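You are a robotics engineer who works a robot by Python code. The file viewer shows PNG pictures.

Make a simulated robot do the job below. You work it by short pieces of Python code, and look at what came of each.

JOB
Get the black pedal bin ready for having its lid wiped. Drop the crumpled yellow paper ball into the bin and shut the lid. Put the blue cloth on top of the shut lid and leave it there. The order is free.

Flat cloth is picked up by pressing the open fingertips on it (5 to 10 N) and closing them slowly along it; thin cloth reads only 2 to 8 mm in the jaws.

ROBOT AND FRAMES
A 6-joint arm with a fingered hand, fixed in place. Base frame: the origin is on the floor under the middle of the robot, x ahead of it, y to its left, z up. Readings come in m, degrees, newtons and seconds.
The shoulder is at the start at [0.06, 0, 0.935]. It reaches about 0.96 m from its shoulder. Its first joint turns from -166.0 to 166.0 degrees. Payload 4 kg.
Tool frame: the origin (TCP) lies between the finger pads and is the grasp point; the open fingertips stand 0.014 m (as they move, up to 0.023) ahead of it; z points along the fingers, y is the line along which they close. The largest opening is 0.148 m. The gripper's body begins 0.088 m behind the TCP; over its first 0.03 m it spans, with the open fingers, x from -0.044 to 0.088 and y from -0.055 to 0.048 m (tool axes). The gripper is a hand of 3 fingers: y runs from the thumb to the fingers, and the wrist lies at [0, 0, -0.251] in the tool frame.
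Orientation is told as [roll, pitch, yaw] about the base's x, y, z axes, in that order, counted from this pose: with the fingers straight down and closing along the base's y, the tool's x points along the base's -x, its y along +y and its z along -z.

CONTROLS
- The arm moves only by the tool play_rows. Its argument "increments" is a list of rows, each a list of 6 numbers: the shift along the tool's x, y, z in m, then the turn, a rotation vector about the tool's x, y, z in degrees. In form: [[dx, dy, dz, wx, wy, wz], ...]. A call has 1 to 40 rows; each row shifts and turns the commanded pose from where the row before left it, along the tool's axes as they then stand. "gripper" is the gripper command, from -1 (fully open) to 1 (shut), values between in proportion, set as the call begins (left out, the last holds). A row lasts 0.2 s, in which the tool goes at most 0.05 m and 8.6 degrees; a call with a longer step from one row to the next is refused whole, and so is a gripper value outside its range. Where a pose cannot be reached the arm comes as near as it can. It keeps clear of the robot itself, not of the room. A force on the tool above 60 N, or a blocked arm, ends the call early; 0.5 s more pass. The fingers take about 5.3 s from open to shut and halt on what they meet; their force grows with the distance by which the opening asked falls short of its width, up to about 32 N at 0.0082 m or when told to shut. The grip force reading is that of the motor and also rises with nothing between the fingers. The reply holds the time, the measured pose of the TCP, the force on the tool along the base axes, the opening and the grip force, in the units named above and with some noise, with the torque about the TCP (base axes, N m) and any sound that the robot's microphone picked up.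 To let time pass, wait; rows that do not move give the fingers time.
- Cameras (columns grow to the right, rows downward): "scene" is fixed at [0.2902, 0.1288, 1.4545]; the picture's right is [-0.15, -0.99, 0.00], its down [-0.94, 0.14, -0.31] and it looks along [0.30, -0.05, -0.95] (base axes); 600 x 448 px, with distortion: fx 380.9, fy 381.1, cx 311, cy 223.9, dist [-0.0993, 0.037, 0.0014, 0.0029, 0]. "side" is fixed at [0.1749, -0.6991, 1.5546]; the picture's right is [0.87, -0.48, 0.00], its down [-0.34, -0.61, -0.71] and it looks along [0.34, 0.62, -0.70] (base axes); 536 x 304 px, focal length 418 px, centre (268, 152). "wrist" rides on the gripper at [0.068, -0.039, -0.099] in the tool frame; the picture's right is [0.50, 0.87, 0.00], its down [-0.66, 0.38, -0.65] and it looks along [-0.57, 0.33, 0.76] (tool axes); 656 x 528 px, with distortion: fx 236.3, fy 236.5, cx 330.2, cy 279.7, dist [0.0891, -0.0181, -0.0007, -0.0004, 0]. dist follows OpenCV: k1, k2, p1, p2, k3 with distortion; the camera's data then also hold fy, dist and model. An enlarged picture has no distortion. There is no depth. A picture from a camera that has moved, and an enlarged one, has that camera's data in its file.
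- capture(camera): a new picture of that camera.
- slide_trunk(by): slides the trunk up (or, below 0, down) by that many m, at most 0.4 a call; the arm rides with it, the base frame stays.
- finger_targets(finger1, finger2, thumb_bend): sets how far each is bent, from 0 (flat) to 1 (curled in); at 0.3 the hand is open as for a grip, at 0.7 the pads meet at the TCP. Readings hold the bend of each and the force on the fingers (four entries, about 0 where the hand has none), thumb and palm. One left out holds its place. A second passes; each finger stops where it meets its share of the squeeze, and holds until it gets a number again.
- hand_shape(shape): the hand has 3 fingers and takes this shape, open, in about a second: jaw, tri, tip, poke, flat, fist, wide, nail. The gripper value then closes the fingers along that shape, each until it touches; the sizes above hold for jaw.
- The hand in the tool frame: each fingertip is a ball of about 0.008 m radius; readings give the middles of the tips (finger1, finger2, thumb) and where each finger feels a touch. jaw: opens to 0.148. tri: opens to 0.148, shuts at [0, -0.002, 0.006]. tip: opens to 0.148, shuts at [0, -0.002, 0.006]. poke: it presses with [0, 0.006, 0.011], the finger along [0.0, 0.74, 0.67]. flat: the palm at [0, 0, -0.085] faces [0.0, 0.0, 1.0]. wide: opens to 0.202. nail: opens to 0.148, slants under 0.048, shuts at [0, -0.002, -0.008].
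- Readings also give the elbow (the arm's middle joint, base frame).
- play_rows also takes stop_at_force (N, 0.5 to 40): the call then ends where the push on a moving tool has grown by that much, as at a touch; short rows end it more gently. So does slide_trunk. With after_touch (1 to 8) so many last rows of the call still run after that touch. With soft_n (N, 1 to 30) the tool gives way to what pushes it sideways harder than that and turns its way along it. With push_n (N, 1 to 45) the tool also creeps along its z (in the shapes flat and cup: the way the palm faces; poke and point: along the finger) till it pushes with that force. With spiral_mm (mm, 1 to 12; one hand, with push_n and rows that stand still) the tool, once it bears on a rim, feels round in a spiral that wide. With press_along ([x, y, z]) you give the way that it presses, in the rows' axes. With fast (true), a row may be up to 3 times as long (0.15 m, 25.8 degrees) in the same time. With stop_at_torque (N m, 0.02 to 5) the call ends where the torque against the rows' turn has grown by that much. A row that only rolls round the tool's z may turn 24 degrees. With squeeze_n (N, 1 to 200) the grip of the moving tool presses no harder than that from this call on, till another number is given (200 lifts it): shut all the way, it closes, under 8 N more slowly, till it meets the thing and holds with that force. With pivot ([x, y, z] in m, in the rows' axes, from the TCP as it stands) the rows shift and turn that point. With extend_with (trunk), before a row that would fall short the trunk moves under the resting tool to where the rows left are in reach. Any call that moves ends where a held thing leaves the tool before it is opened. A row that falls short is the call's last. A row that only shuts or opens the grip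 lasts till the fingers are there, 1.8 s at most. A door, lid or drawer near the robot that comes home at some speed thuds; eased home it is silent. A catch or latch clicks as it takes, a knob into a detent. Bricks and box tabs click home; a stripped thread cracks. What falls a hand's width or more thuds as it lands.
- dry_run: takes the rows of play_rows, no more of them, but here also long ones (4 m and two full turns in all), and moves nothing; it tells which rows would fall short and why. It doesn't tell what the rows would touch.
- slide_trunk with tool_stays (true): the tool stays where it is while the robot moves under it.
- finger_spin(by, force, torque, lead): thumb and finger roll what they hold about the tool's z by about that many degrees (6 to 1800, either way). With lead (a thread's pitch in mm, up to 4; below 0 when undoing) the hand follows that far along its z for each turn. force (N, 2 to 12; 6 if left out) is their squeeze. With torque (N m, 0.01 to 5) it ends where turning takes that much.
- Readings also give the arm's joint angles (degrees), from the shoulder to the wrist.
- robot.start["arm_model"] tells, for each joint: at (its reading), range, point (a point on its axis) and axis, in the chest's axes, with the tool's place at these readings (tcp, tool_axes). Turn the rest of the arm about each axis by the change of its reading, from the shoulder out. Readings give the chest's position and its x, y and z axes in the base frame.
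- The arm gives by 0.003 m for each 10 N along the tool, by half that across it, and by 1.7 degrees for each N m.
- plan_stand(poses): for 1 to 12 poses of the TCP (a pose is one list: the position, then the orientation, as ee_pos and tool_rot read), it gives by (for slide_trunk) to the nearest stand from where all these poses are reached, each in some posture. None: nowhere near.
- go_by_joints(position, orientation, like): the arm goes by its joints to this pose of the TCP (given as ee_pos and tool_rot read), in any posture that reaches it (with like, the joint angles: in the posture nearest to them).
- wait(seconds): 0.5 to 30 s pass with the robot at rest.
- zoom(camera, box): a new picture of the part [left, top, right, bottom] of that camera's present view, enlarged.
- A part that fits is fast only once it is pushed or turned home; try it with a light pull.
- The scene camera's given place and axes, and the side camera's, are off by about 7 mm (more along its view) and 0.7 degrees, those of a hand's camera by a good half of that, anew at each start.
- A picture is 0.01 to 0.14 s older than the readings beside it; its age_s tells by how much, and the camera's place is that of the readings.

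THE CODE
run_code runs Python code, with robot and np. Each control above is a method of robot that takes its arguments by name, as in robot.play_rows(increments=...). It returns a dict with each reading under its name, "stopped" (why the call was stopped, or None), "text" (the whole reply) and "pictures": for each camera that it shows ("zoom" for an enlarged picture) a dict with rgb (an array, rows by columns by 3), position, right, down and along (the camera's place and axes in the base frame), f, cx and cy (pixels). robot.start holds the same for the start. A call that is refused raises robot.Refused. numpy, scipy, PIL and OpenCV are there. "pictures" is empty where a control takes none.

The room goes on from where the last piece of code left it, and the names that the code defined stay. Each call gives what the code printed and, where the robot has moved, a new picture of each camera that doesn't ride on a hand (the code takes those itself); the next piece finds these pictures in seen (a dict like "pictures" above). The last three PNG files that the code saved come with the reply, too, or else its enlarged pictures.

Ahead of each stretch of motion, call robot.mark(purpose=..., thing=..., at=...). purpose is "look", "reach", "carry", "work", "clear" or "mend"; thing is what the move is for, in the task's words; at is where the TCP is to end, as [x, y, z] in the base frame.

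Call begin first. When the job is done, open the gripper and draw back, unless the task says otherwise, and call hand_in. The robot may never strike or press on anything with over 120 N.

Request:
begin()

```text
The code runs in /workdir/runs/start0.
time_s: 0.0
ee_pos: [0.443, 0.514, 0.7386]
tool_rot: [0.0, 0.0, 0.0]
ft_force: [-0.1, 0.2, -0.3]
ft_torque: [-0.01, -0.02, -0.02]
gripper_width: 0.1478
gripper_force: 0.1
shape: jaw
bend: [0.3, 0.3, 0.3]
finger forces: [0.0, 0.0, 0.0, 0.0, 0.0, 0.0]
fingertips: [[0.0717, 0.041, 0.0061], [-0.0709, 0.0415, 0.0065], [0.0, -0.0821, 0.006]]
joint angles: [-53.2, 57.7, 0.0, 61.9, -19.6, 70.9, -56.4]
elbow: [0.2734, 0.2802, 1.1138]
trunk travel left (down, up): [-0.366, 0.224]
chest position: [0.0, 0.001, 0.9354]
chest axes: [[1.0, 0.0, -0.0004], [0.0, 1.0, -0.0015], [0.0004, 0.0015, 1.0]]
at 0 s; pictures: scene, side
```

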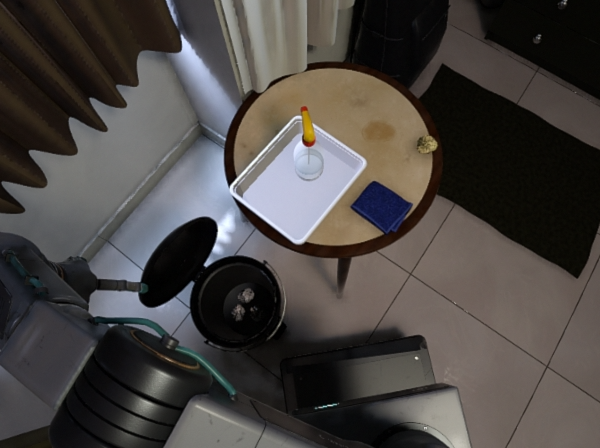

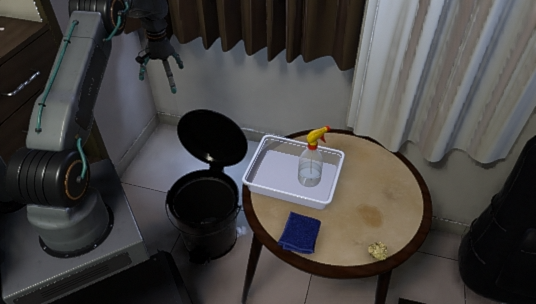

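```python
from PIL import Image
print(robot.start.keys())
print(robot.start['arm_model'])
def save(p,name):
    Image.fromarray(np.asarray(p['rgb']).astype(np.uint8)).save(name)
z1=robot.zoom(camera='scene',box=[125,200,305,370])['pictures']['zoom']
z2=robot.zoom(camera='side',box=[140,95,290,275])['pictures']['zoom']
w0=robot.capture(camera='wrist')['pictures']['wrist']
save(z1,'a.png');save(z2,'b.png');save(w0,'c.png')
for p in (z1,z2,w0): print({k:(v if k!='rgb' else v.shape) for k,v in p.items()})
```

```text
dict_keys(['stopped', 'text', 'time_s', 'ee_pos', 'tool_rot', 'ft_force', 'ft_torque', 'gripper_width', 'gripper_force', 'shape', 'bend', 'finger forces', 'fingertips', 'joint angles', 'elbow', 'trunk travel left (down, up)', 'chest position', 'chest axes', 'pictures', 'arm_model'])
{'at': [-53.23, 57.73, 0.0, 61.95, -19.55, 70.89, -56.36], 'range': [[-164.0, 164.0], [-84.0, 118.0], [0.0, 0.0], [2.0, 147.0], [-164.0, 164.0], [-164.0, 164.0], [-172.0, 172.0]], 'point': [[0.0597, -0.0012, -0.1655], [0.0597, -0.0014, 0.0005], [0.1192, 0.0781, 0.0635], [0.2701, 0.28, 0.1786], [0.3332, 0.3644, 0.162], [0.4435, 0.5121, 0.0573], [0.4435, 0.5123, -0.0127]], 'axis': [[0.0004, 0.0015, -1.0], [-0.801, 0.5986, 0.0006], [0.0, 0.0, 0.0], [-0.801, 0.5986, 0.0006], [0.5203, 0.6967, -0.4939], [-0.4792, 0.7224, -0.4985], [0.0002, 0.0024, -1.0]], 'slides': [False, False, False, False, False, False, False], 'tcp': [0.4435, 0.5127, -0.1934], 'tool_axes': [[-1.0, 0.0005, -0.0002], [0.0005, 1.0, 0.0024], [0.0002, 0.0024, -1.0]]}
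{'position': array([0.2902, 0.1288, 1.4545]), 'right': array([-0.1504, -0.9886,  0.    ]), 'down': array([-0.9414,  0.1432, -0.3055]), 'along': array([ 0.302 , -0.046 , -0.9522]), 'f': 966.7, 'cx': 553.2, 'cy': 62.5, 'age_s': 0.1, 'rgb': (447, 600, 3)}
{'position': array([ 0.1749, -0.6991,  1.5546]), 'right': array([ 0.8745, -0.485 ,  0.    ]), 'down': array([-0.3411, -0.6149, -0.711 ]), 'along': array([ 0.3449,  0.6218, -0.7032]), 'f': 705.3, 'cx': 357.5, 'cy': 96.3, 'age_s': 0.091, 'rgb': (304, 536, 3)}
{'position': array([0.3759, 0.4747, 0.8381]), 'right': array([-0.4996,  0.8663, -0.0018]), 'down': array([0.6553, 0.3792, 0.6533]), 'along': array([ 0.5666,  0.3251, -0.7571]), 'f': 236.3, 'cx': 330.2, 'cy': 279.7, 'fy': 236.5, 'dist': array([ 0.0891, -0.0181, -0.0007, -0.0004,  0.    ]), 'model': 'radial', 'age_s': 0.082, 'rgb': (528, 656, 3)}
at 0 s; pictures: a.png, b.png, c.png
```

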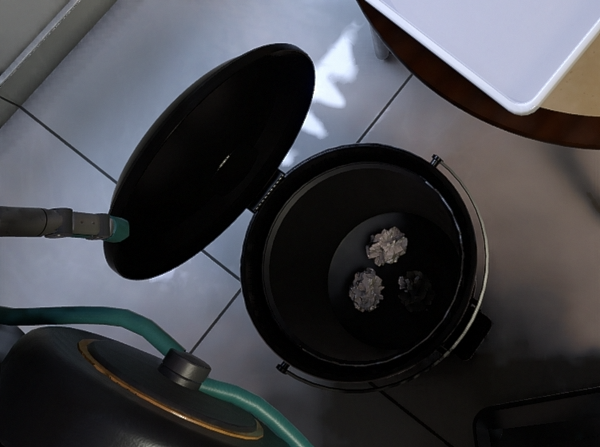

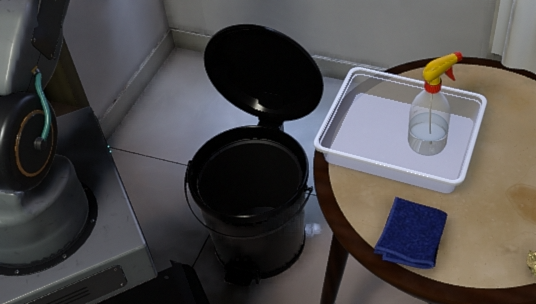

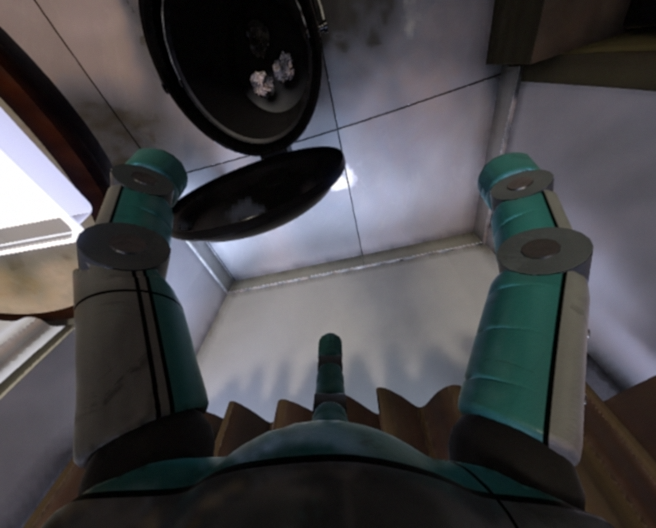

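```python
import cv2
def gsave(p,name,g=0.5,s=2):
    a=np.asarray(p['rgb']).astype(float)/255
    a=(a**g*255).astype(np.uint8)
    a=cv2.resize(a,None,fx=s,fy=s,interpolation=cv2.INTER_CUBIC)
    Image.fromarray(a).save(name)
z2=robot.zoom(camera='side',box=[60,100,360,270])['pictures']['zoom']
gsave(z1,'a.png');gsave(z2,'b.png',s=2.5);gsave(w0,'c.png')
```

```text
at 0 s; pictures: a.png, b.png, c.png
```

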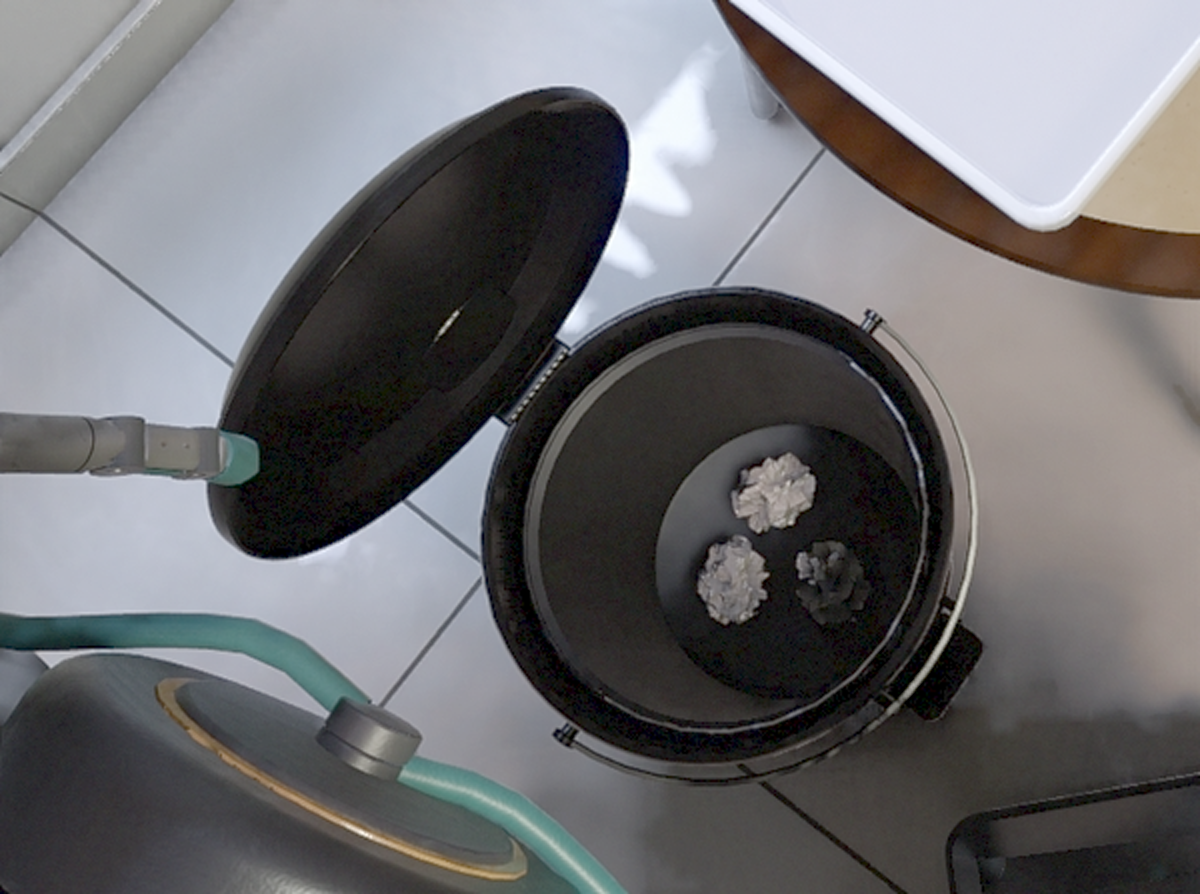

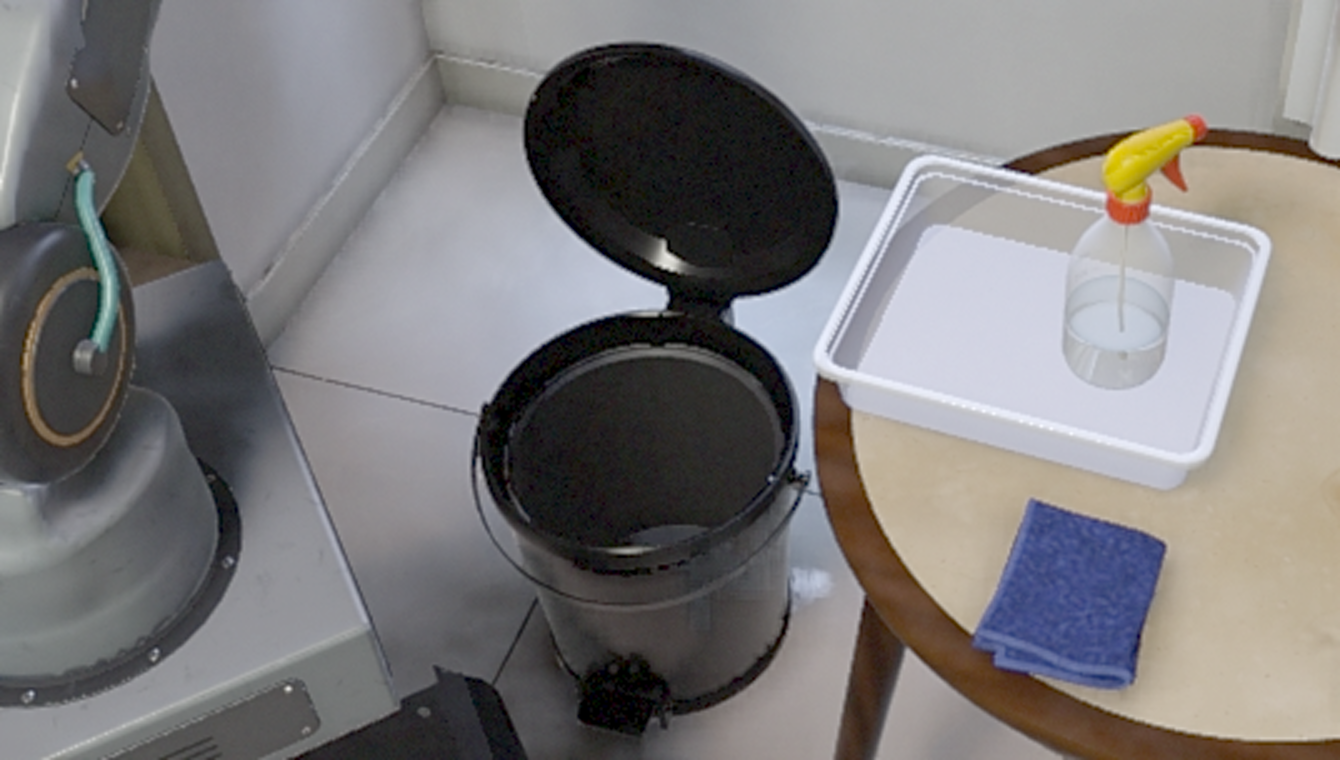

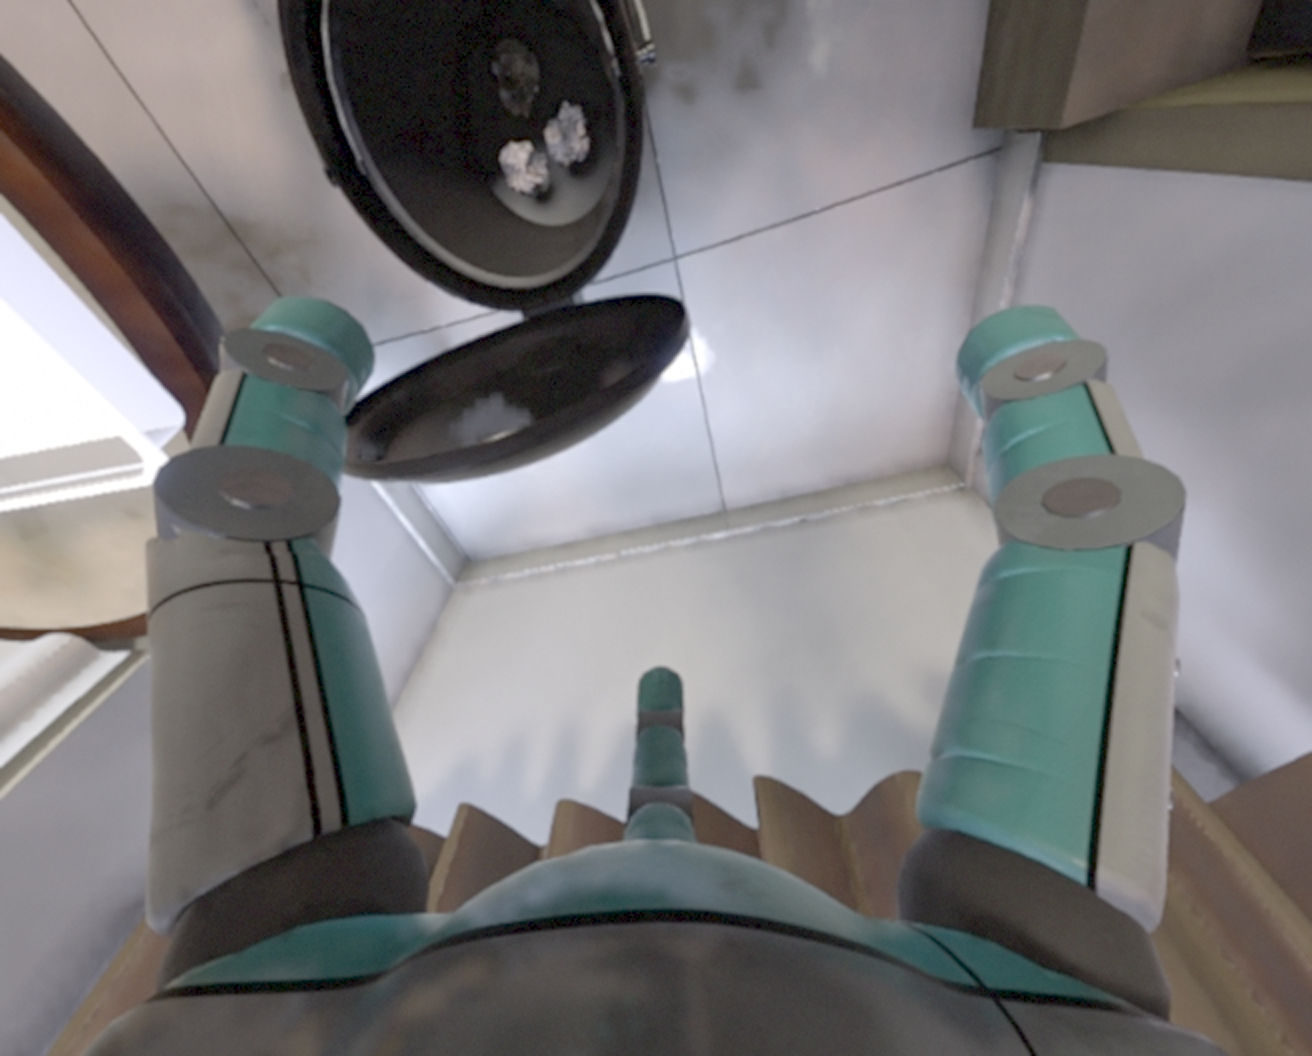

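```python
z3=robot.zoom(camera='scene',box=[320,120,480,240])['pictures']['zoom']
z4=robot.zoom(camera='side',box=[260,190,420,280])['pictures']['zoom']
gsave(z3,'a.png',g=0.8);gsave(z4,'b.png',g=0.8)
```

```text
at 0 s; pictures: a.png, b.png
```

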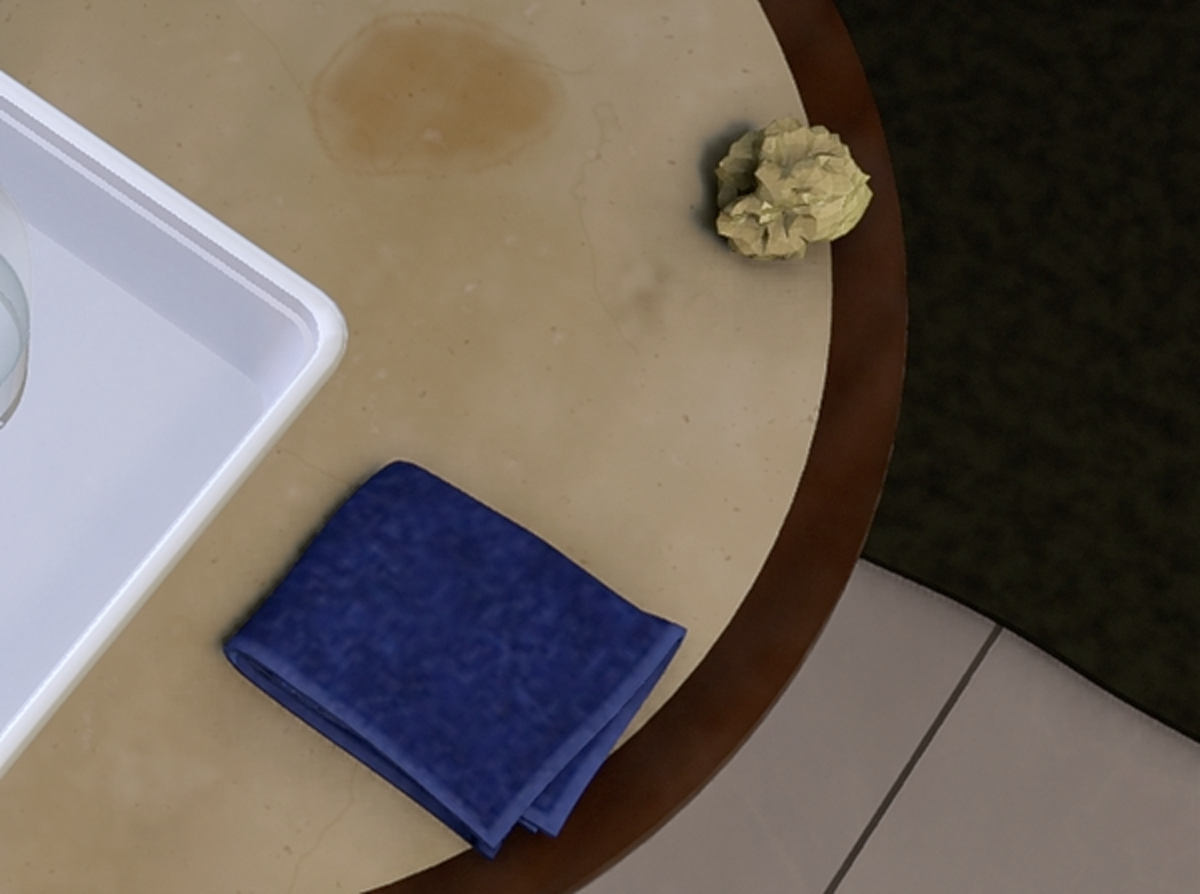

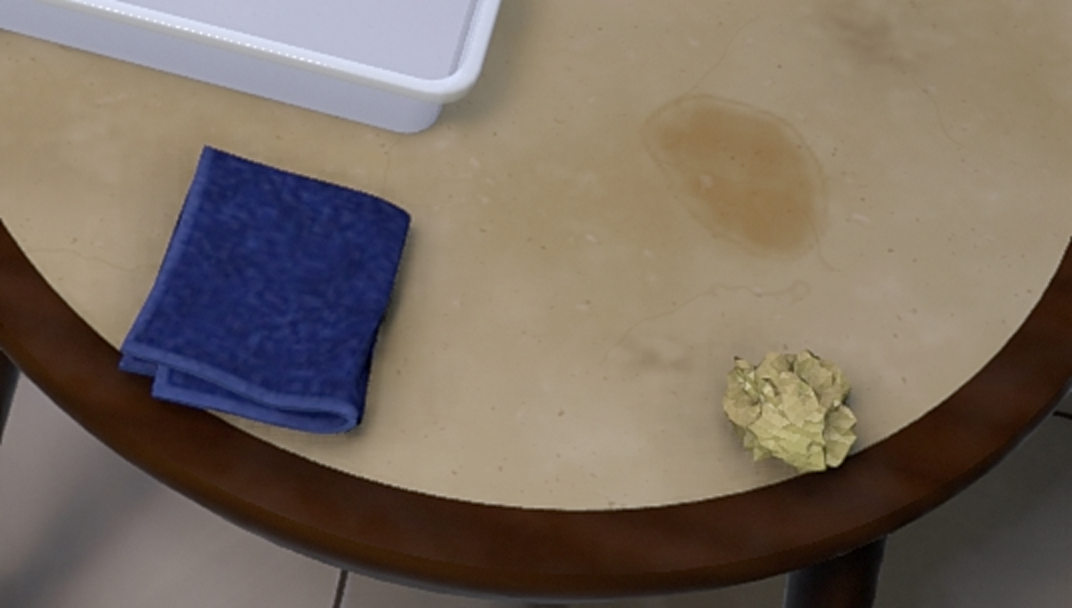

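```python
def ray(p,u,v):
    if 'dist' in p and p['dist'] is not None:
        K=np.array([[p['f'],0,p['cx']],[0,p.get('fy',p['f']),p['cy']],[0,0,1]])
        x,y=cv2.undistortPoints(np.array([[[u,v]]],float),K,np.array(p['dist'],float))[0,0]
    else:
        x=(u-p['cx'])/p['f'];y=(v-p['cy'])/p['f']
    d=np.array(p['along'])+x*np.array(p['right'])+y*np.array(p['down'])
    return np.array(p['position']),d/np.linalg.norm(d)
def proj(p,X):
    X=np.atleast_2d(X)-np.array(p['position'])
    c=np.stack([X@np.array(p['right']),X@np.array(p['down']),X@np.array(p['along'])],1)
    K=np.array([[p['f'],0,p['cx']],[0,p.get('fy',p['f']),p['cy']],[0,0,1]])
    d=np.array(p['dist'],float) if 'dist' in p else np.zeros(5)
    return cv2.projectPoints(c.reshape(-1,1,3),np.zeros(3),np.zeros(3),K,d)[0][:,0]
def tri(*rs):
    A=np.zeros((3,3));b=np.zeros(3)
    for o,d in rs:
        M=np.eye(3)-np.outer(d,d);A+=M;b+=M@o
    X=np.linalg.solve(A,b)
    return X,[round(float(np.linalg.norm(np.cross(X-o,d))),4) for o,d in rs]
def onz(r,z):
    o,d=r;return o+d*(z-o[2])/d[2]
def R(p,u,v,s=2): return ray(p,(u+.5)/s-.5,(v+.5)/s-.5)
np.set_printoptions(precision=4,suppress=True)
print('ball',tri(R(z3,792,190),R(z4,790,410)))
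print('stain',tri(R(z3,437,95),R(z4,737,175)))
print('cloth A',tri(R(z3,226,648),R(z4,206,148)))
print('cloth B',tri(R(z3,402,462),R(z4,410,215)))
print('cloth C',tri(R(z3,685,630),R(z4,355,415)))
print('cloth D',tri(R(z3,492,845),R(z4,124,350)))
print('cloth D2',tri(R(z3,555,836),R(z4,154,397)))
print('smudge',tri(R(z3,648,300),R(z4,655,355)))
print('pivot1',tri(R(z1,872,321),R(z2,803,481,2.5)))
print('pivot2',tri(R(z1,565,736),R(z2,487,410,2.5),R(w0,648,55)))
print('hinge',tri(R(z1,533,382),R(z2,700,308,2.5),R(w0,552,308)))
print('pedal',tri(R(z1,955,680),R(z2,610,725,2.5)))
sc=robot.start['pictures']['scene'];sd=robot.start['pictures']['side']
print('spray tip',tri(ray(sc,304,108),ray(sd,328,128)))
print('ball size',150/2/z3['f']*1.07, 125/2/z4['f']*1.3)
```

```text
ball (array([ 0.7741, -0.278 ,  0.5036]), [0.0027, 0.0027])
stain (array([ 0.8474, -0.1573,  0.4825]), [0.0031, 0.0031])
cloth A (array([ 0.6279, -0.03  ,  0.4938]), [0.0, 0.0])
cloth B (array([ 0.6905, -0.1089,  0.4947]), [0.0007, 0.0007])
cloth C (array([ 0.6031, -0.1931,  0.5112]), [0.0005, 0.0005])
cloth D (array([ 0.5374, -0.1099,  0.4982]), [0.0004, 0.0004])
cloth D2 (array([ 0.5385, -0.1344,  0.4934]), [0.0004, 0.0004])
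smudge (array([ 0.7477, -0.2196,  0.485 ]), [0.0005, 0.0005])
pivot1 (array([0.5664, 0.2371, 0.2515]), [0.0008, 0.0008])
pivot2 (array([0.347 , 0.4438, 0.2577]), [0.0033, 0.0046, 0.0013])
hinge (array([0.5545, 0.4421, 0.2823]), [0.0028, 0.0087, 0.0063])
pedal (array([0.3522, 0.2279, 0.0341]), [0.0021, 0.0021])
spray tip (array([0.8147, 0.0657, 0.6934]), [0.002, 0.002])
ball size 0.057875378623972316 0.05807719799857041
at 0 s; pictures: none, as the robot has not moved
```

```python
from scipy.optimize import least_squares
from scipy.spatial.transform import Rotation as Rot
def circ_res(rs,c,n,r):
    n=n/np.linalg.norm(n);a=np.cross(n,[0.3,0.2,1.0] if abs(n[2])<.8 else [1,0,0]);a/=np.linalg.norm(a);b=np.cross(n,a)
    t=np.linspace(0,2*np.pi,3000)[:,None]
    P=c+r*(np.cos(t)*a+np.sin(t)*b)
    out=[]
    for o,d in rs:
        dd=np.linalg.norm(np.cross(P-o,d),axis=1).min()
        X=o+d*((c-o)@n)/(d@n)
        out.append(dd*np.sign(np.linalg.norm(X-c)-r))
    return np.array(out)
rim=[R(z1,*q) for q in [(483,540),(497,460),(600,325),(720,287),(850,325),(930,420),(952,520),(925,630),(850,720),(740,762),(640,752),(540,690),(495,610)]]+[R(z2,*q,2.5) for q in [(482,440),(520,365),(600,322),(680,311),(750,338),(798,410),(785,480),(720,540),(630,565),(540,545),(495,495)]]+[R(w0,*q) for q in [(280,20),(310,130),(400,255),(480,303),(590,280),(635,180),(643,110)]]
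s=least_squares(lambda x:circ_res(rim,x[:3],np.array([0,0,1.]),x[3]),[.456,.34,.28,.14],diff_step=1e-3);print('rim',s.x,s.fun)
lid=[R(z1,*q) for q in [(207,480),(225,537),(270,558),(340,540),(410,495),(490,418),(560,330),(610,230),(630,150),(610,104),(560,87),(500,106),(400,170),(310,268),(250,360)]]+[R(z2,*q,2.5) for q in [(525,125),(550,72),(630,42),(720,65),(800,125),(837,205),(810,270),(750,295),(650,280),(560,205)]]+[R(w0,*q) for q in [(688,318),(660,296),(590,302),(450,350),(360,405),(660,370)]]
def ln(x): return np.array([np.cos(x[4])*np.cos(x[5]),np.sin(x[4])*np.cos(x[5]),np.sin(x[5])])
s2=least_squares(lambda x:circ_res(lid,x[:3],ln(x),x[3]),[.58,.46,.44,.14,.8,-.1],diff_step=1e-3);print('lid',s2.x,np.degrees(s2.x[4:]),s2.fun)
tb=[R(z3,*q) for q in [(835,0),(880,110),(906,270),(890,460),(830,620),(720,775),(590,880)]]+[R(z4,*q) for q in [(5,360),(140,480),(340,565),(560,597),(780,575),(950,505),(1065,400)]]+[ray(sc,*q) for q in [(224,160),(330,62),(410,90),(335,258),(250,219)]]+[ray(sd,*q) for q in [(432,210),(400,155),(340,129),(243,200)]]
s3=least_squares(lambda x:circ_res(tb,x[:3],np.array([0,0,1.]),x[3]),[.77,0,.48,.3],diff_step=1e-3);print('table',s3.x,s3.fun)
```

```text
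rim [0.4558 0.3388 0.2764 0.1399] [ 0.0018  0.0011  0.0018  0.0005 -0.0025 -0.0028 -0.0003  0.0021  0.0042
  0.0027  0.001   0.0017  0.0013 -0.0048 -0.0007  0.0001  0.0055  0.0038
  0.0029  0.0034  0.002   0.0013 -0.0013 -0.0071  0.001  -0.0008 -0.0056
 -0.0061 -0.0035 -0.0029  0.0024]
lid [ 0.5548  0.4412  0.4555  0.1431  0.8031 -0.0418] [46.0127 -2.3949] [ 0.0039  0.0049  0.0063  0.0049  0.0028 -0.0002 -0.001  -0.0031 -0.0012
 -0.0023  0.0003  0.0001  0.0015  0.0005  0.0007 -0.0046 -0.005  -0.0018
 -0.0021  0.0003  0.0038  0.0018 -0.0014 -0.0034 -0.0099  0.0005  0.0023
  0.001   0.0027  0.0038 -0.0008]
table [ 0.813  -0.0186  0.4708  0.3173] [ 0.0018  0.001  -0.0012 -0.0018 -0.0018 -0.0011 -0.0021  0.0034  0.006
  0.0031  0.0005  0.0003 -0.0002 -0.0028  0.0032  0.0038  0.0048  0.0005
 -0.0035 -0.0049 -0.0051  0.0041 -0.0048]
at 0 s; pictures: none, as the robot has not moved
```

```python
from scipy.interpolate import CubicSpline, PchipInterpolator
from scipy.spatial.transform import Slerp
R0=np.diag([-1.,1,-1])
def rpy2R(r): return Rot.from_euler('xyz',r,degrees=True).as_matrix()@R0
def R2rpy(M): return Rot.from_matrix(M@R0).as_euler('xyz',degrees=True)
def ori(yaw,tilt=0,tdir=0):
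    # fingers lean toward azimuth tdir by tilt
    a=np.radians(tdir);ax=np.array([np.sin(a),-np.cos(a),0])
    return Rot.from_rotvec(ax*np.radians(tilt)).as_matrix()@rpy2R([0,0,yaw])
cmd=[np.array(robot.start['ee_pos']),rpy2R(robot.start['tool_rot'])]
def torows(poses,start=None):
    p,M=start or cmd;rows=[]
    for q,N in poses:
        rows.append([float(x) for x in np.r_[M.T@(q-p),Rot.from_matrix(M.T@N).as_rotvec(degrees=True)]]);p,M=q,N
    return rows
def path(wps,step=0.042,astep=7.5,start=None,ramp=3):
    st=start or cmd
    P=np.array([st[0]]+[np.array(w[0],float) for w in wps]);Ms=Rot.from_matrix([st[1]]+[w[1] for w in wps])
    seg=[max(np.linalg.norm(P[i+1]-P[i])/step,np.degrees((Ms[i].inv()*Ms[i+1]).magnitude())/astep,1e-3) for i in range(len(P)-1)]
    t=np.r_[0,np.cumsum(seg)];sp=PchipInterpolator(t,P);sl=Slerp(t,Ms)
    tt=np.linspace(0,t[-1],1500);PP=sp(tt);MM=sl(tt)
    c=np.r_[0,np.cumsum(np.maximum(np.linalg.norm(np.diff(PP,axis=0),axis=1)/step,np.degrees((MM[:-1].inv()*MM[1:]).magnitude())/astep))]
    n=1
    while True:
        v=np.array([min(1,(i+1)/(ramp+.5),(n-i)/(ramp+.5)) for i in range(n)])
        if v.sum()>=c[-1]:break
        n+=1
    ti=np.clip(np.interp(np.cumsum(v)/v.sum()*c[-1],c,tt),0,t[-1])
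    return [(sp(x),sl(x).as_matrix()) for x in ti]
last=robot.start
def show(r):
    for k in ['stopped','time_s','ee_pos','tool_rot','ft_force','ft_torque','gripper_width','gripper_force','bend','finger forces','fingertips','joint angles']: print(k,r.get(k),end=' | ')
    print()
def play(poses,**kw):
    global cmd,last
    r=robot.play_rows(increments=torows(poses),**kw);last=r
    if r['stopped'] or 'push_n' in kw or 'soft_n' in kw: cmd=[np.array(r['ee_pos']),rpy2R(r['tool_rot'])]
    else: cmd=[poses[-1][0].copy(),poses[-1][1].copy()]
    print(r['text']);return r
ball=np.array([0.774,-0.278,0.505])
Mb=ori(-51,26,-21);print(Mb[:,2],R2rpy(Mb))
pre=ball-0.006*Mb[:,2]+np.array([-0.03,0.012,0.085])
pa=path([((0.585,0.12,0.745),ori(-24,12,0)),((0.67,-0.13,0.70),ori(-42,21,-15)),(pre,Mb)])
print(len(pa));print(robot.dry_run(increments=torows(pa+[(ball-0.006*Mb[:,2],Mb)]))['text'])
print('bottle',tri(ray(sc,309,142),ray(sd,312,146)))
print('body corner',tri(ray(sc,457,386),ray(sd,143,243)))
print('tray corner',tri(ray(sc,282,361),ray(sd,166,251)))
```

```text
[ 0.4093 -0.1571 -0.8988] [ 13.705  -22.3114 -53.7151]
24
every row is in reach
fingertips at the last pose, as now bent (base frame): [[0.766, -0.199, 0.488], [0.843, -0.305, 0.542], [0.715, -0.331, 0.488]]
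bottle (array([0.7552, 0.0631, 0.6427]), [0.0011, 0.0011])
body corner (array([ 0.1827, -0.1103,  0.7564]), [0.0004, 0.0004])
tray corner (array([0.2546, 0.2269, 0.1965]), [0.0012, 0.0012])
at 0 s; pictures: scene, side
```

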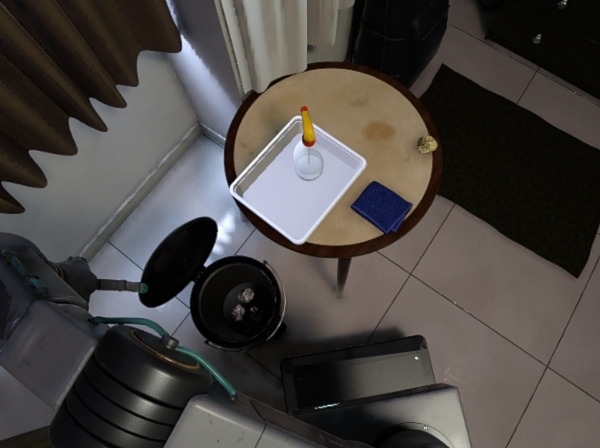

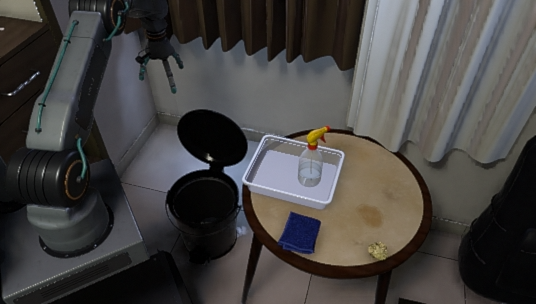

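```python
robot.mark(purpose='reach',thing='crumpled yellow paper ball',at=[0.772,-0.277,0.509])
r=play(pa,gripper=-0.25)
w1=robot.capture(camera='wrist')['pictures']['wrist'];gsave(w1,'a.png',g=0.9)
print(proj(w1,ball))
z5=robot.zoom(camera='side',box=[280,170,460,280])['pictures']['zoom'];gsave(z5,'b.png',g=0.8)
z6=robot.zoom(camera='scene',box=[350,90,510,210])['pictures']['zoom'];gsave(z6,'c.png',g=0.8)
```

```text
time_s: 6.3
ee_pos: [0.7427, -0.2648, 0.5976]
tool_rot: [13.9, -22.4, -53.6]
ft_force: [-0.1, 0.1, -0.8]
ft_torque: [-0.04, -0.05, 0.04]
gripper_width: 0.0916
gripper_force: 0.1
shape: jaw
bend: [0.45, 0.45, 0.45]
finger forces: [0.0, 0.0, 0.0, 0.0, 0.0, 0.0]
fingertips: [[0.0467, 0.0272, 0.005], [-0.0472, 0.0271, 0.0056], [-0.0001, -0.0534, 0.0062]]
joint angles: [21.3, 70.8, 0.0, 66.8, -3.6, 18.9, -66.1]
elbow: [0.4177, -0.1362, 1.0278]
joints allow a turn about the tool's z of: [240.0, -110.0]
trunk travel left (down, up): [-0.366, 0.224]
chest position: [0.0011, -0.0005, 0.9337]
chest axes: [[1.0, 0.0, -0.0009], [0.0, 1.0, 0.0001], [0.0009, -0.0001, 1.0]]
[[329.5434 186.707 ]]
at 6 s; pictures: scene, side, a.png, b.png, c.png
```

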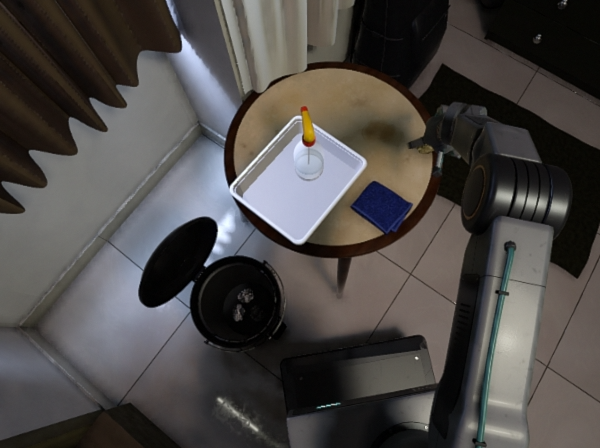

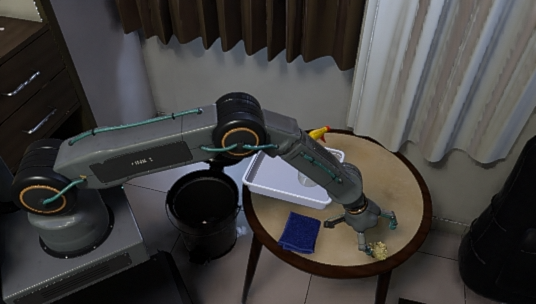

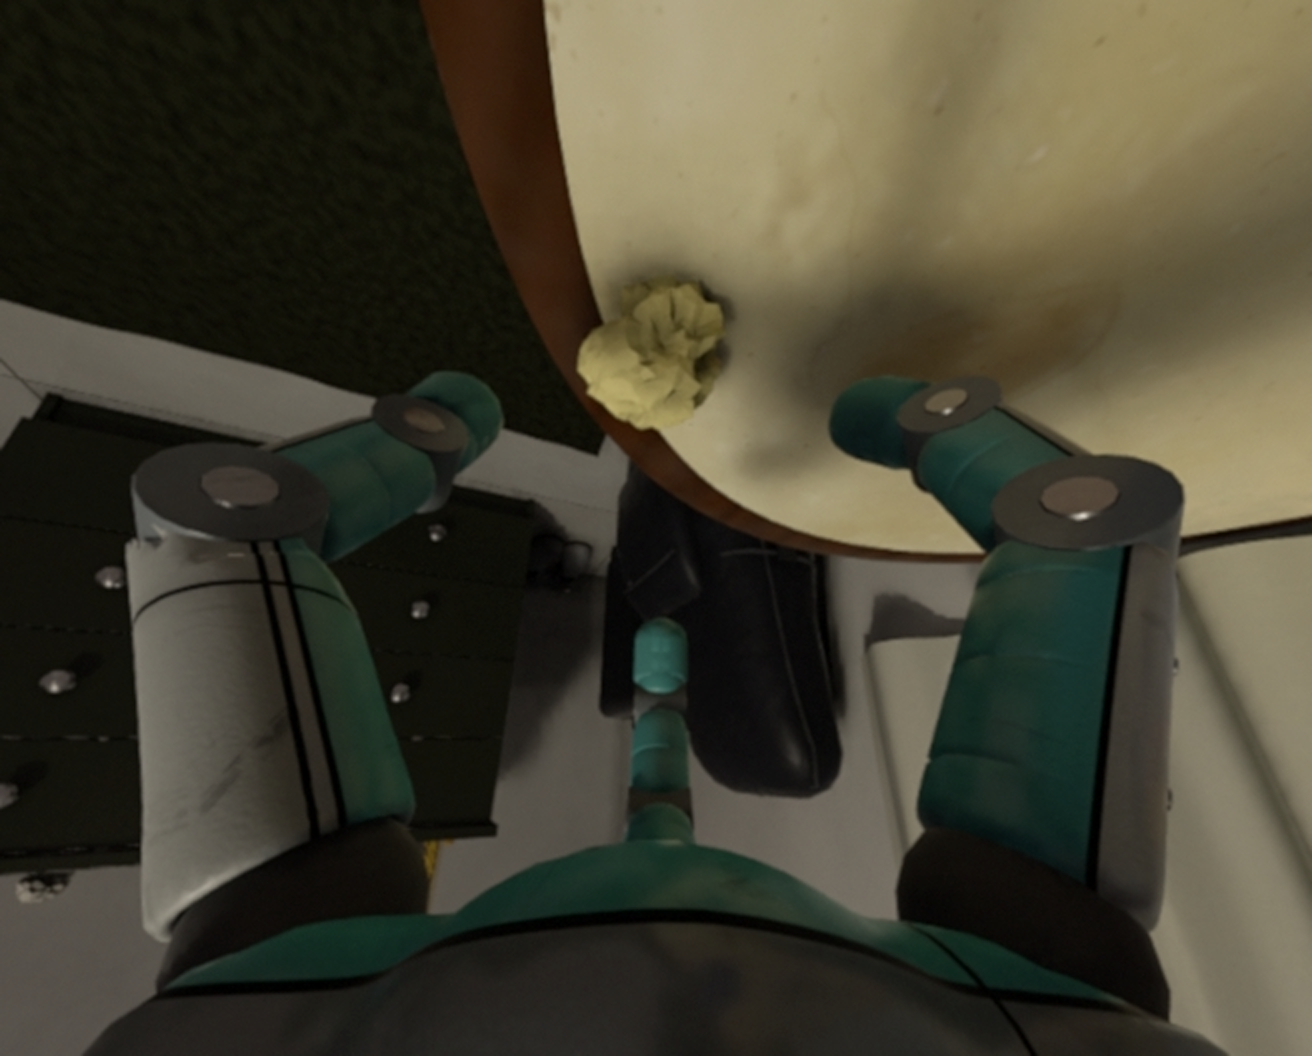

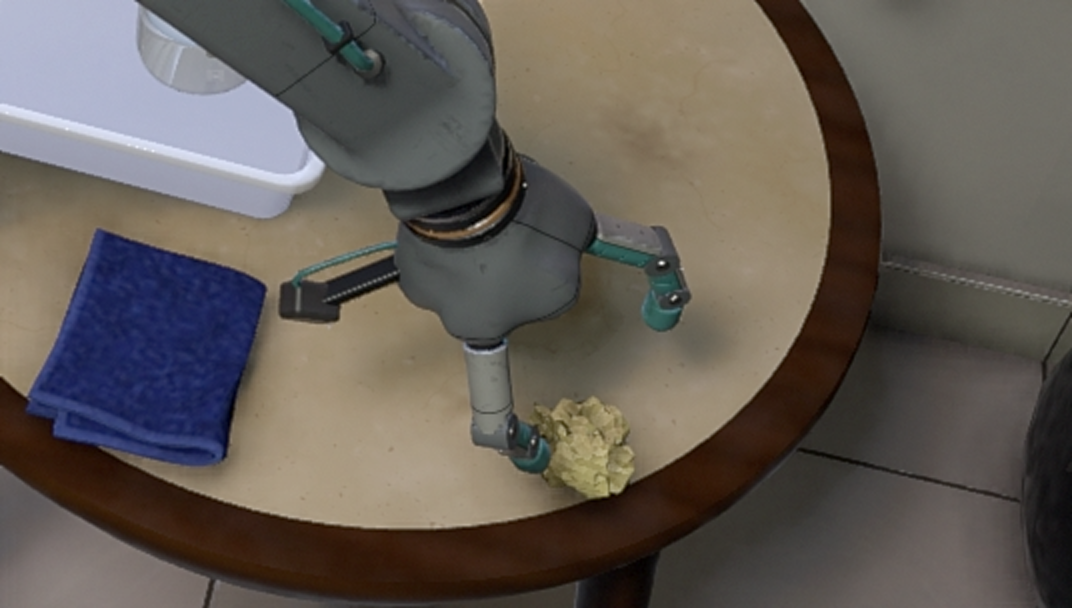

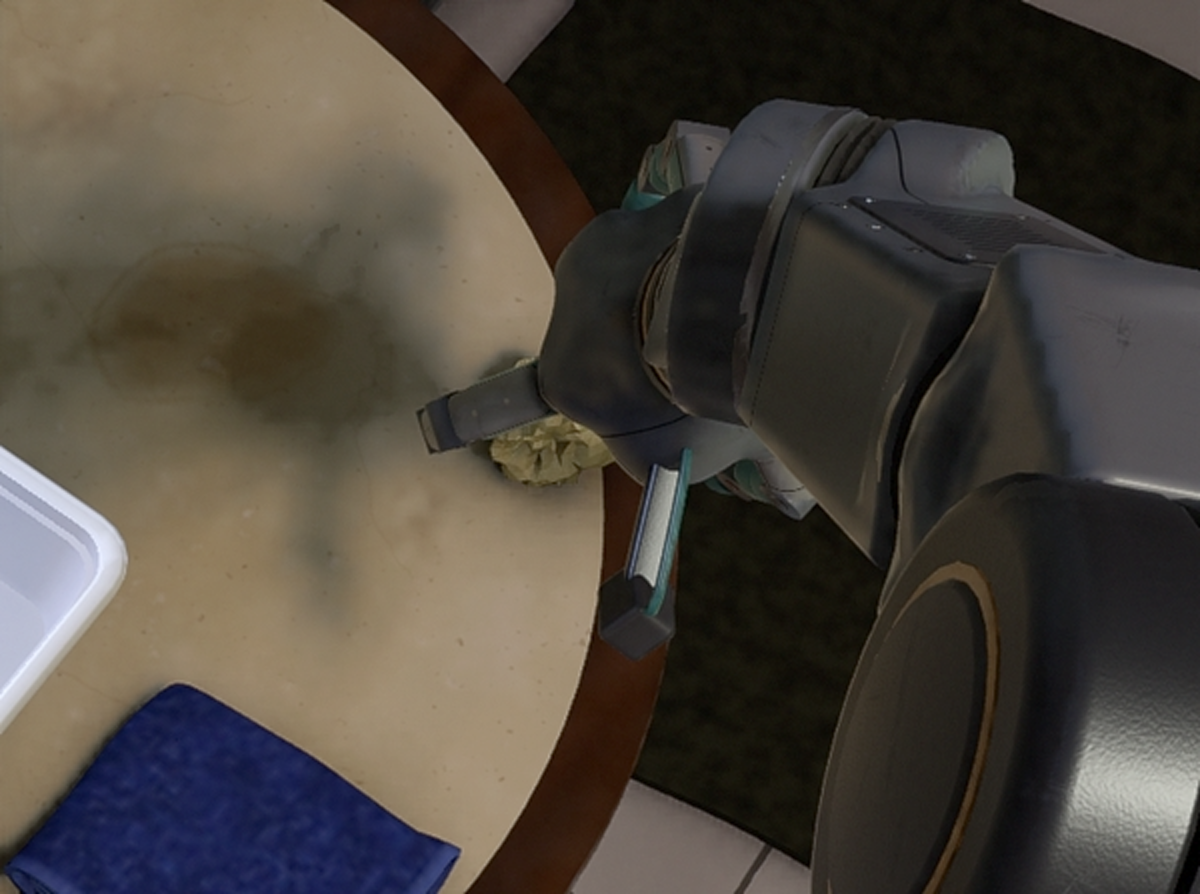

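```python
def tips(r): return np.array(r['ee_pos'])+np.array(r['fingertips'])@rpy2R(r['tool_rot']).T
r1=r
print(tips(r));print(proj(z5,tips(r))*2+.5, 'seen f2 (660,312) thumb (532,455)')
print(proj(w1,tips(r))*2+.5)
print(proj(z6,w1['position'])*2+.5,proj(z5,w1['position'])*2+.5)
print(tri(R(z3,792,190),R(z4,790,410),R(w1,655,355)),tri(R(z4,790,410),R(w1,655,355)),onz(R(w1,655,355),0.505))
print('smudge',tri(R(z3,648,300),R(z4,655,355),R(w1,795,195)),onz(R(w1,795,195),.484))
zs=robot.zoom(camera='scene',box=[125,200,305,370])['pictures']['zoom'];gsave(zs,'a.png')
```

```text
[[ 0.7389 -0.2132  0.5814]
 [ 0.7906 -0.2832  0.6166]
 [ 0.7065 -0.3005  0.5802]]
[[476.0304 293.4861]
 [660.1437 311.8032]
 [534.2042 451.8743]] seen f2 (660,312) thumb (532,455)
[[864.5712 443.7777]
 [663.5793 657.1493]
 [468.8949 443.61  ]]
[[640.9582 595.2277]] [[336.9066 312.5559]]
(array([ 0.774 , -0.2784,  0.5   ]), [0.0046, 0.0017, 0.0038]) (array([ 0.7713, -0.2778,  0.4998]), [0.0017, 0.0017]) [ 0.7645 -0.2762  0.505 ]
smudge (array([ 0.7469, -0.2196,  0.4828]), [0.0022, 0.0015, 0.0034]) [ 0.742  -0.2199  0.484 ]
at 6 s; pictures: a.png
```

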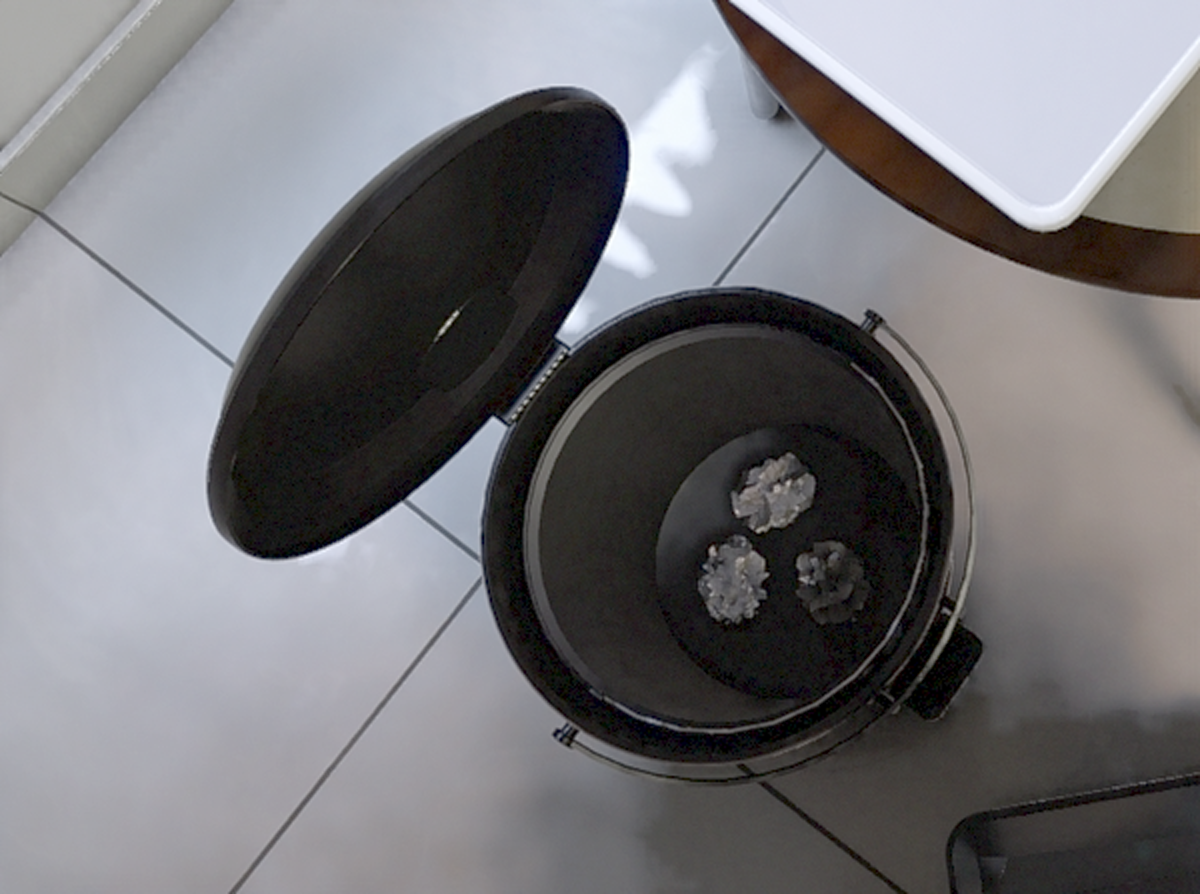

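```python
Mg=ori(-51,24,-21)
robot.mark(purpose='reach',thing='crumpled yellow paper ball',at=[0.769,-0.277,0.506])
r=play(path([((0.762,-0.2745,0.545),ori(-51,25,-21)),((0.769,-0.277,0.506),Mg)],step=0.02))
if np.linalg.norm(r['ft_force'])<10:
    r=play([tuple(cmd)]*2,gripper=1,squeeze_n=8)
w2=robot.capture(camera='wrist')['pictures']['wrist'];gsave(w2,'a.png',g=0.8)
```

```text
time_s: 8.4
ee_pos: [0.7683, -0.2773, 0.5122]
tool_rot: [12.5, -20.9, -53.0]
ft_force: [-2.1, 0.1, 11.0]
ft_torque: [0.12, 0.27, 0.07]
gripper_width: 0.0911
gripper_force: 0.1
shape: jaw
bend: [0.45, 0.45, 0.45]
finger forces: [5.4, 0.0, 0.0, 0.0, 5.1, 0.0]
fingertips: [[0.0469, 0.0275, 0.0049], [-0.0472, 0.0271, 0.0056], [-0.0001, -0.0534, 0.0062]]
touch: [[0.0498, 0.0234, 0.0143], -, [0.0051, -0.0592, 0.0135]]
joint angles: [21.4, 88.2, 0.0, 41.0, -7.6, 31.0, -68.8]
elbow: [0.4284, -0.1426, 0.9113]
joints allow a turn about the tool's z of: [240.0, -100.0]
trunk travel left (down, up): [-0.366, 0.224]
chest position: [0.0008, -0.0003, 0.9355]
chest axes: [[1.0, 0.0, -0.0001], [0.0, 1.0, -0.0001], [0.0001, 0.0001, 1.0]]
at 8 s; pictures: scene, side, a.png
```

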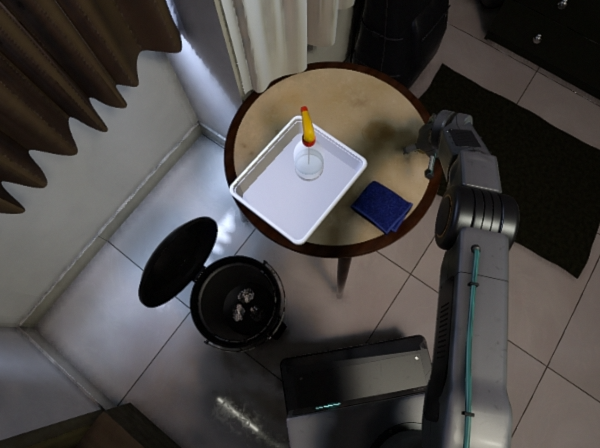

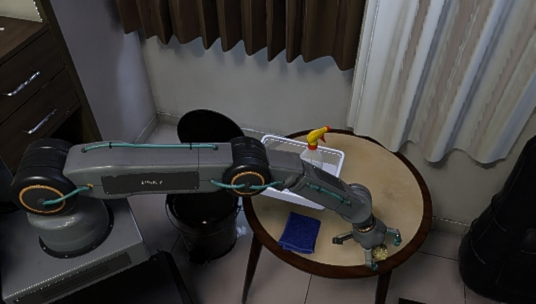

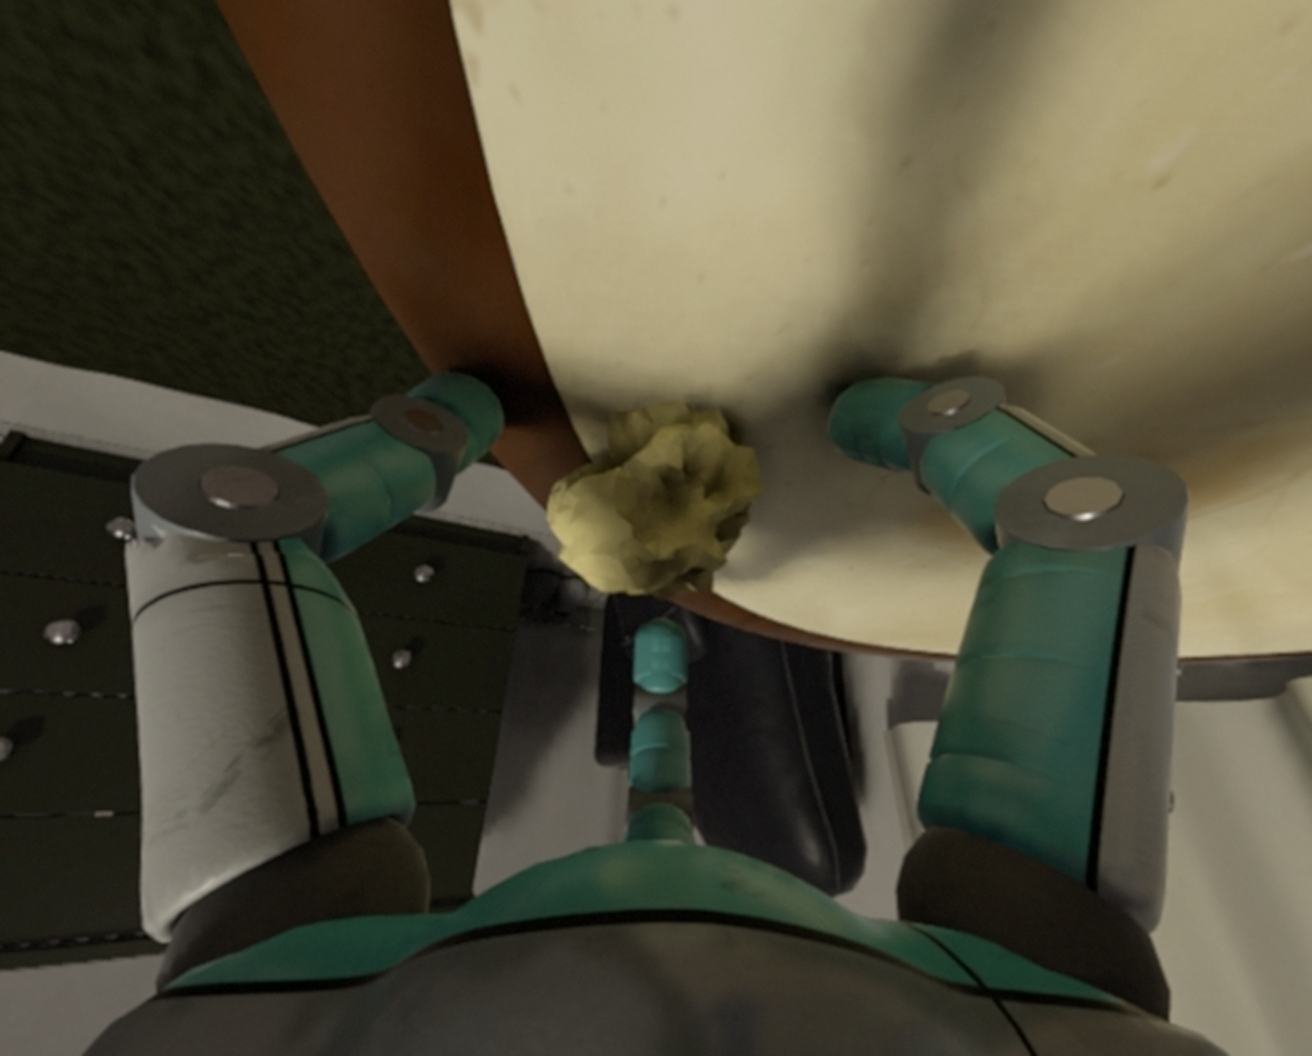

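```python
print(np.array(r['ee_pos'])+np.array([[0.0498, 0.0234, 0.0143],[0.0051, -0.0592, 0.0135]])@rpy2R(r['tool_rot']).T)
print(tri(R(w1,655,355),R(w2,658,500)),tri(R(z4,790,410),R(w2,658,500)))
g=np.array([0.768,-0.277,0.5095])
r=play([(g,Mg)]*10,gripper=1,squeeze_n=8)
w3=robot.capture(camera='wrist')['pictures']['wrist'];gsave(w3,'a.png',g=0.8)
```

```text
[[ 0.7629 -0.2271  0.4861]
 [ 0.7272 -0.3139  0.4861]]
(array([ 0.766 , -0.2774,  0.5031]), [0.0005, 0.0005]) (array([ 0.771 , -0.2786,  0.5011]), [0.0016, 0.0016])
time_s: 10.9
ee_pos: [0.7678, -0.2759, 0.5107]
tool_rot: [12.5, -20.9, -53.2]
ft_force: [-0.2, 0.3, -0.5]
mean force: [-0.23, 0.38, 1.06]
ft_torque: [-0.01, -0.01, 0.01]
gripper_width: 0.0488
gripper_force: 8.1
shape: jaw
bend: [0.57, 0.58, 0.58]
finger forces: [5.3, 6.0, 0.0, 0.0, 5.8, 0.1]
fingertips: [[0.0289, 0.0155, 0.0049], [-0.0272, 0.0162, 0.0045], [-0.0005, -0.0291, 0.005]]
touch: [[0.024, 0.0113, 0.0045], [-0.0211, 0.0151, 0.006], [-0.0006, -0.0247, 0.0048]]
joint angles: [21.4, 88.1, 0.0, 41.6, -7.6, 30.2, -68.3]
elbow: [0.4271, -0.144, 0.9113]
joints allow a turn about the tool's z of: [240.0, -100.0]
trunk travel left (down, up): [-0.366, 0.224]
chest position: [0.0011, 0.0004, 0.9337]
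chest axes: [[1.0, 0.0, -0.001], [0.0, 1.0, 0.0002], [0.001, -0.0002, 1.0]]
at 11 s; pictures: scene, side, a.png
```

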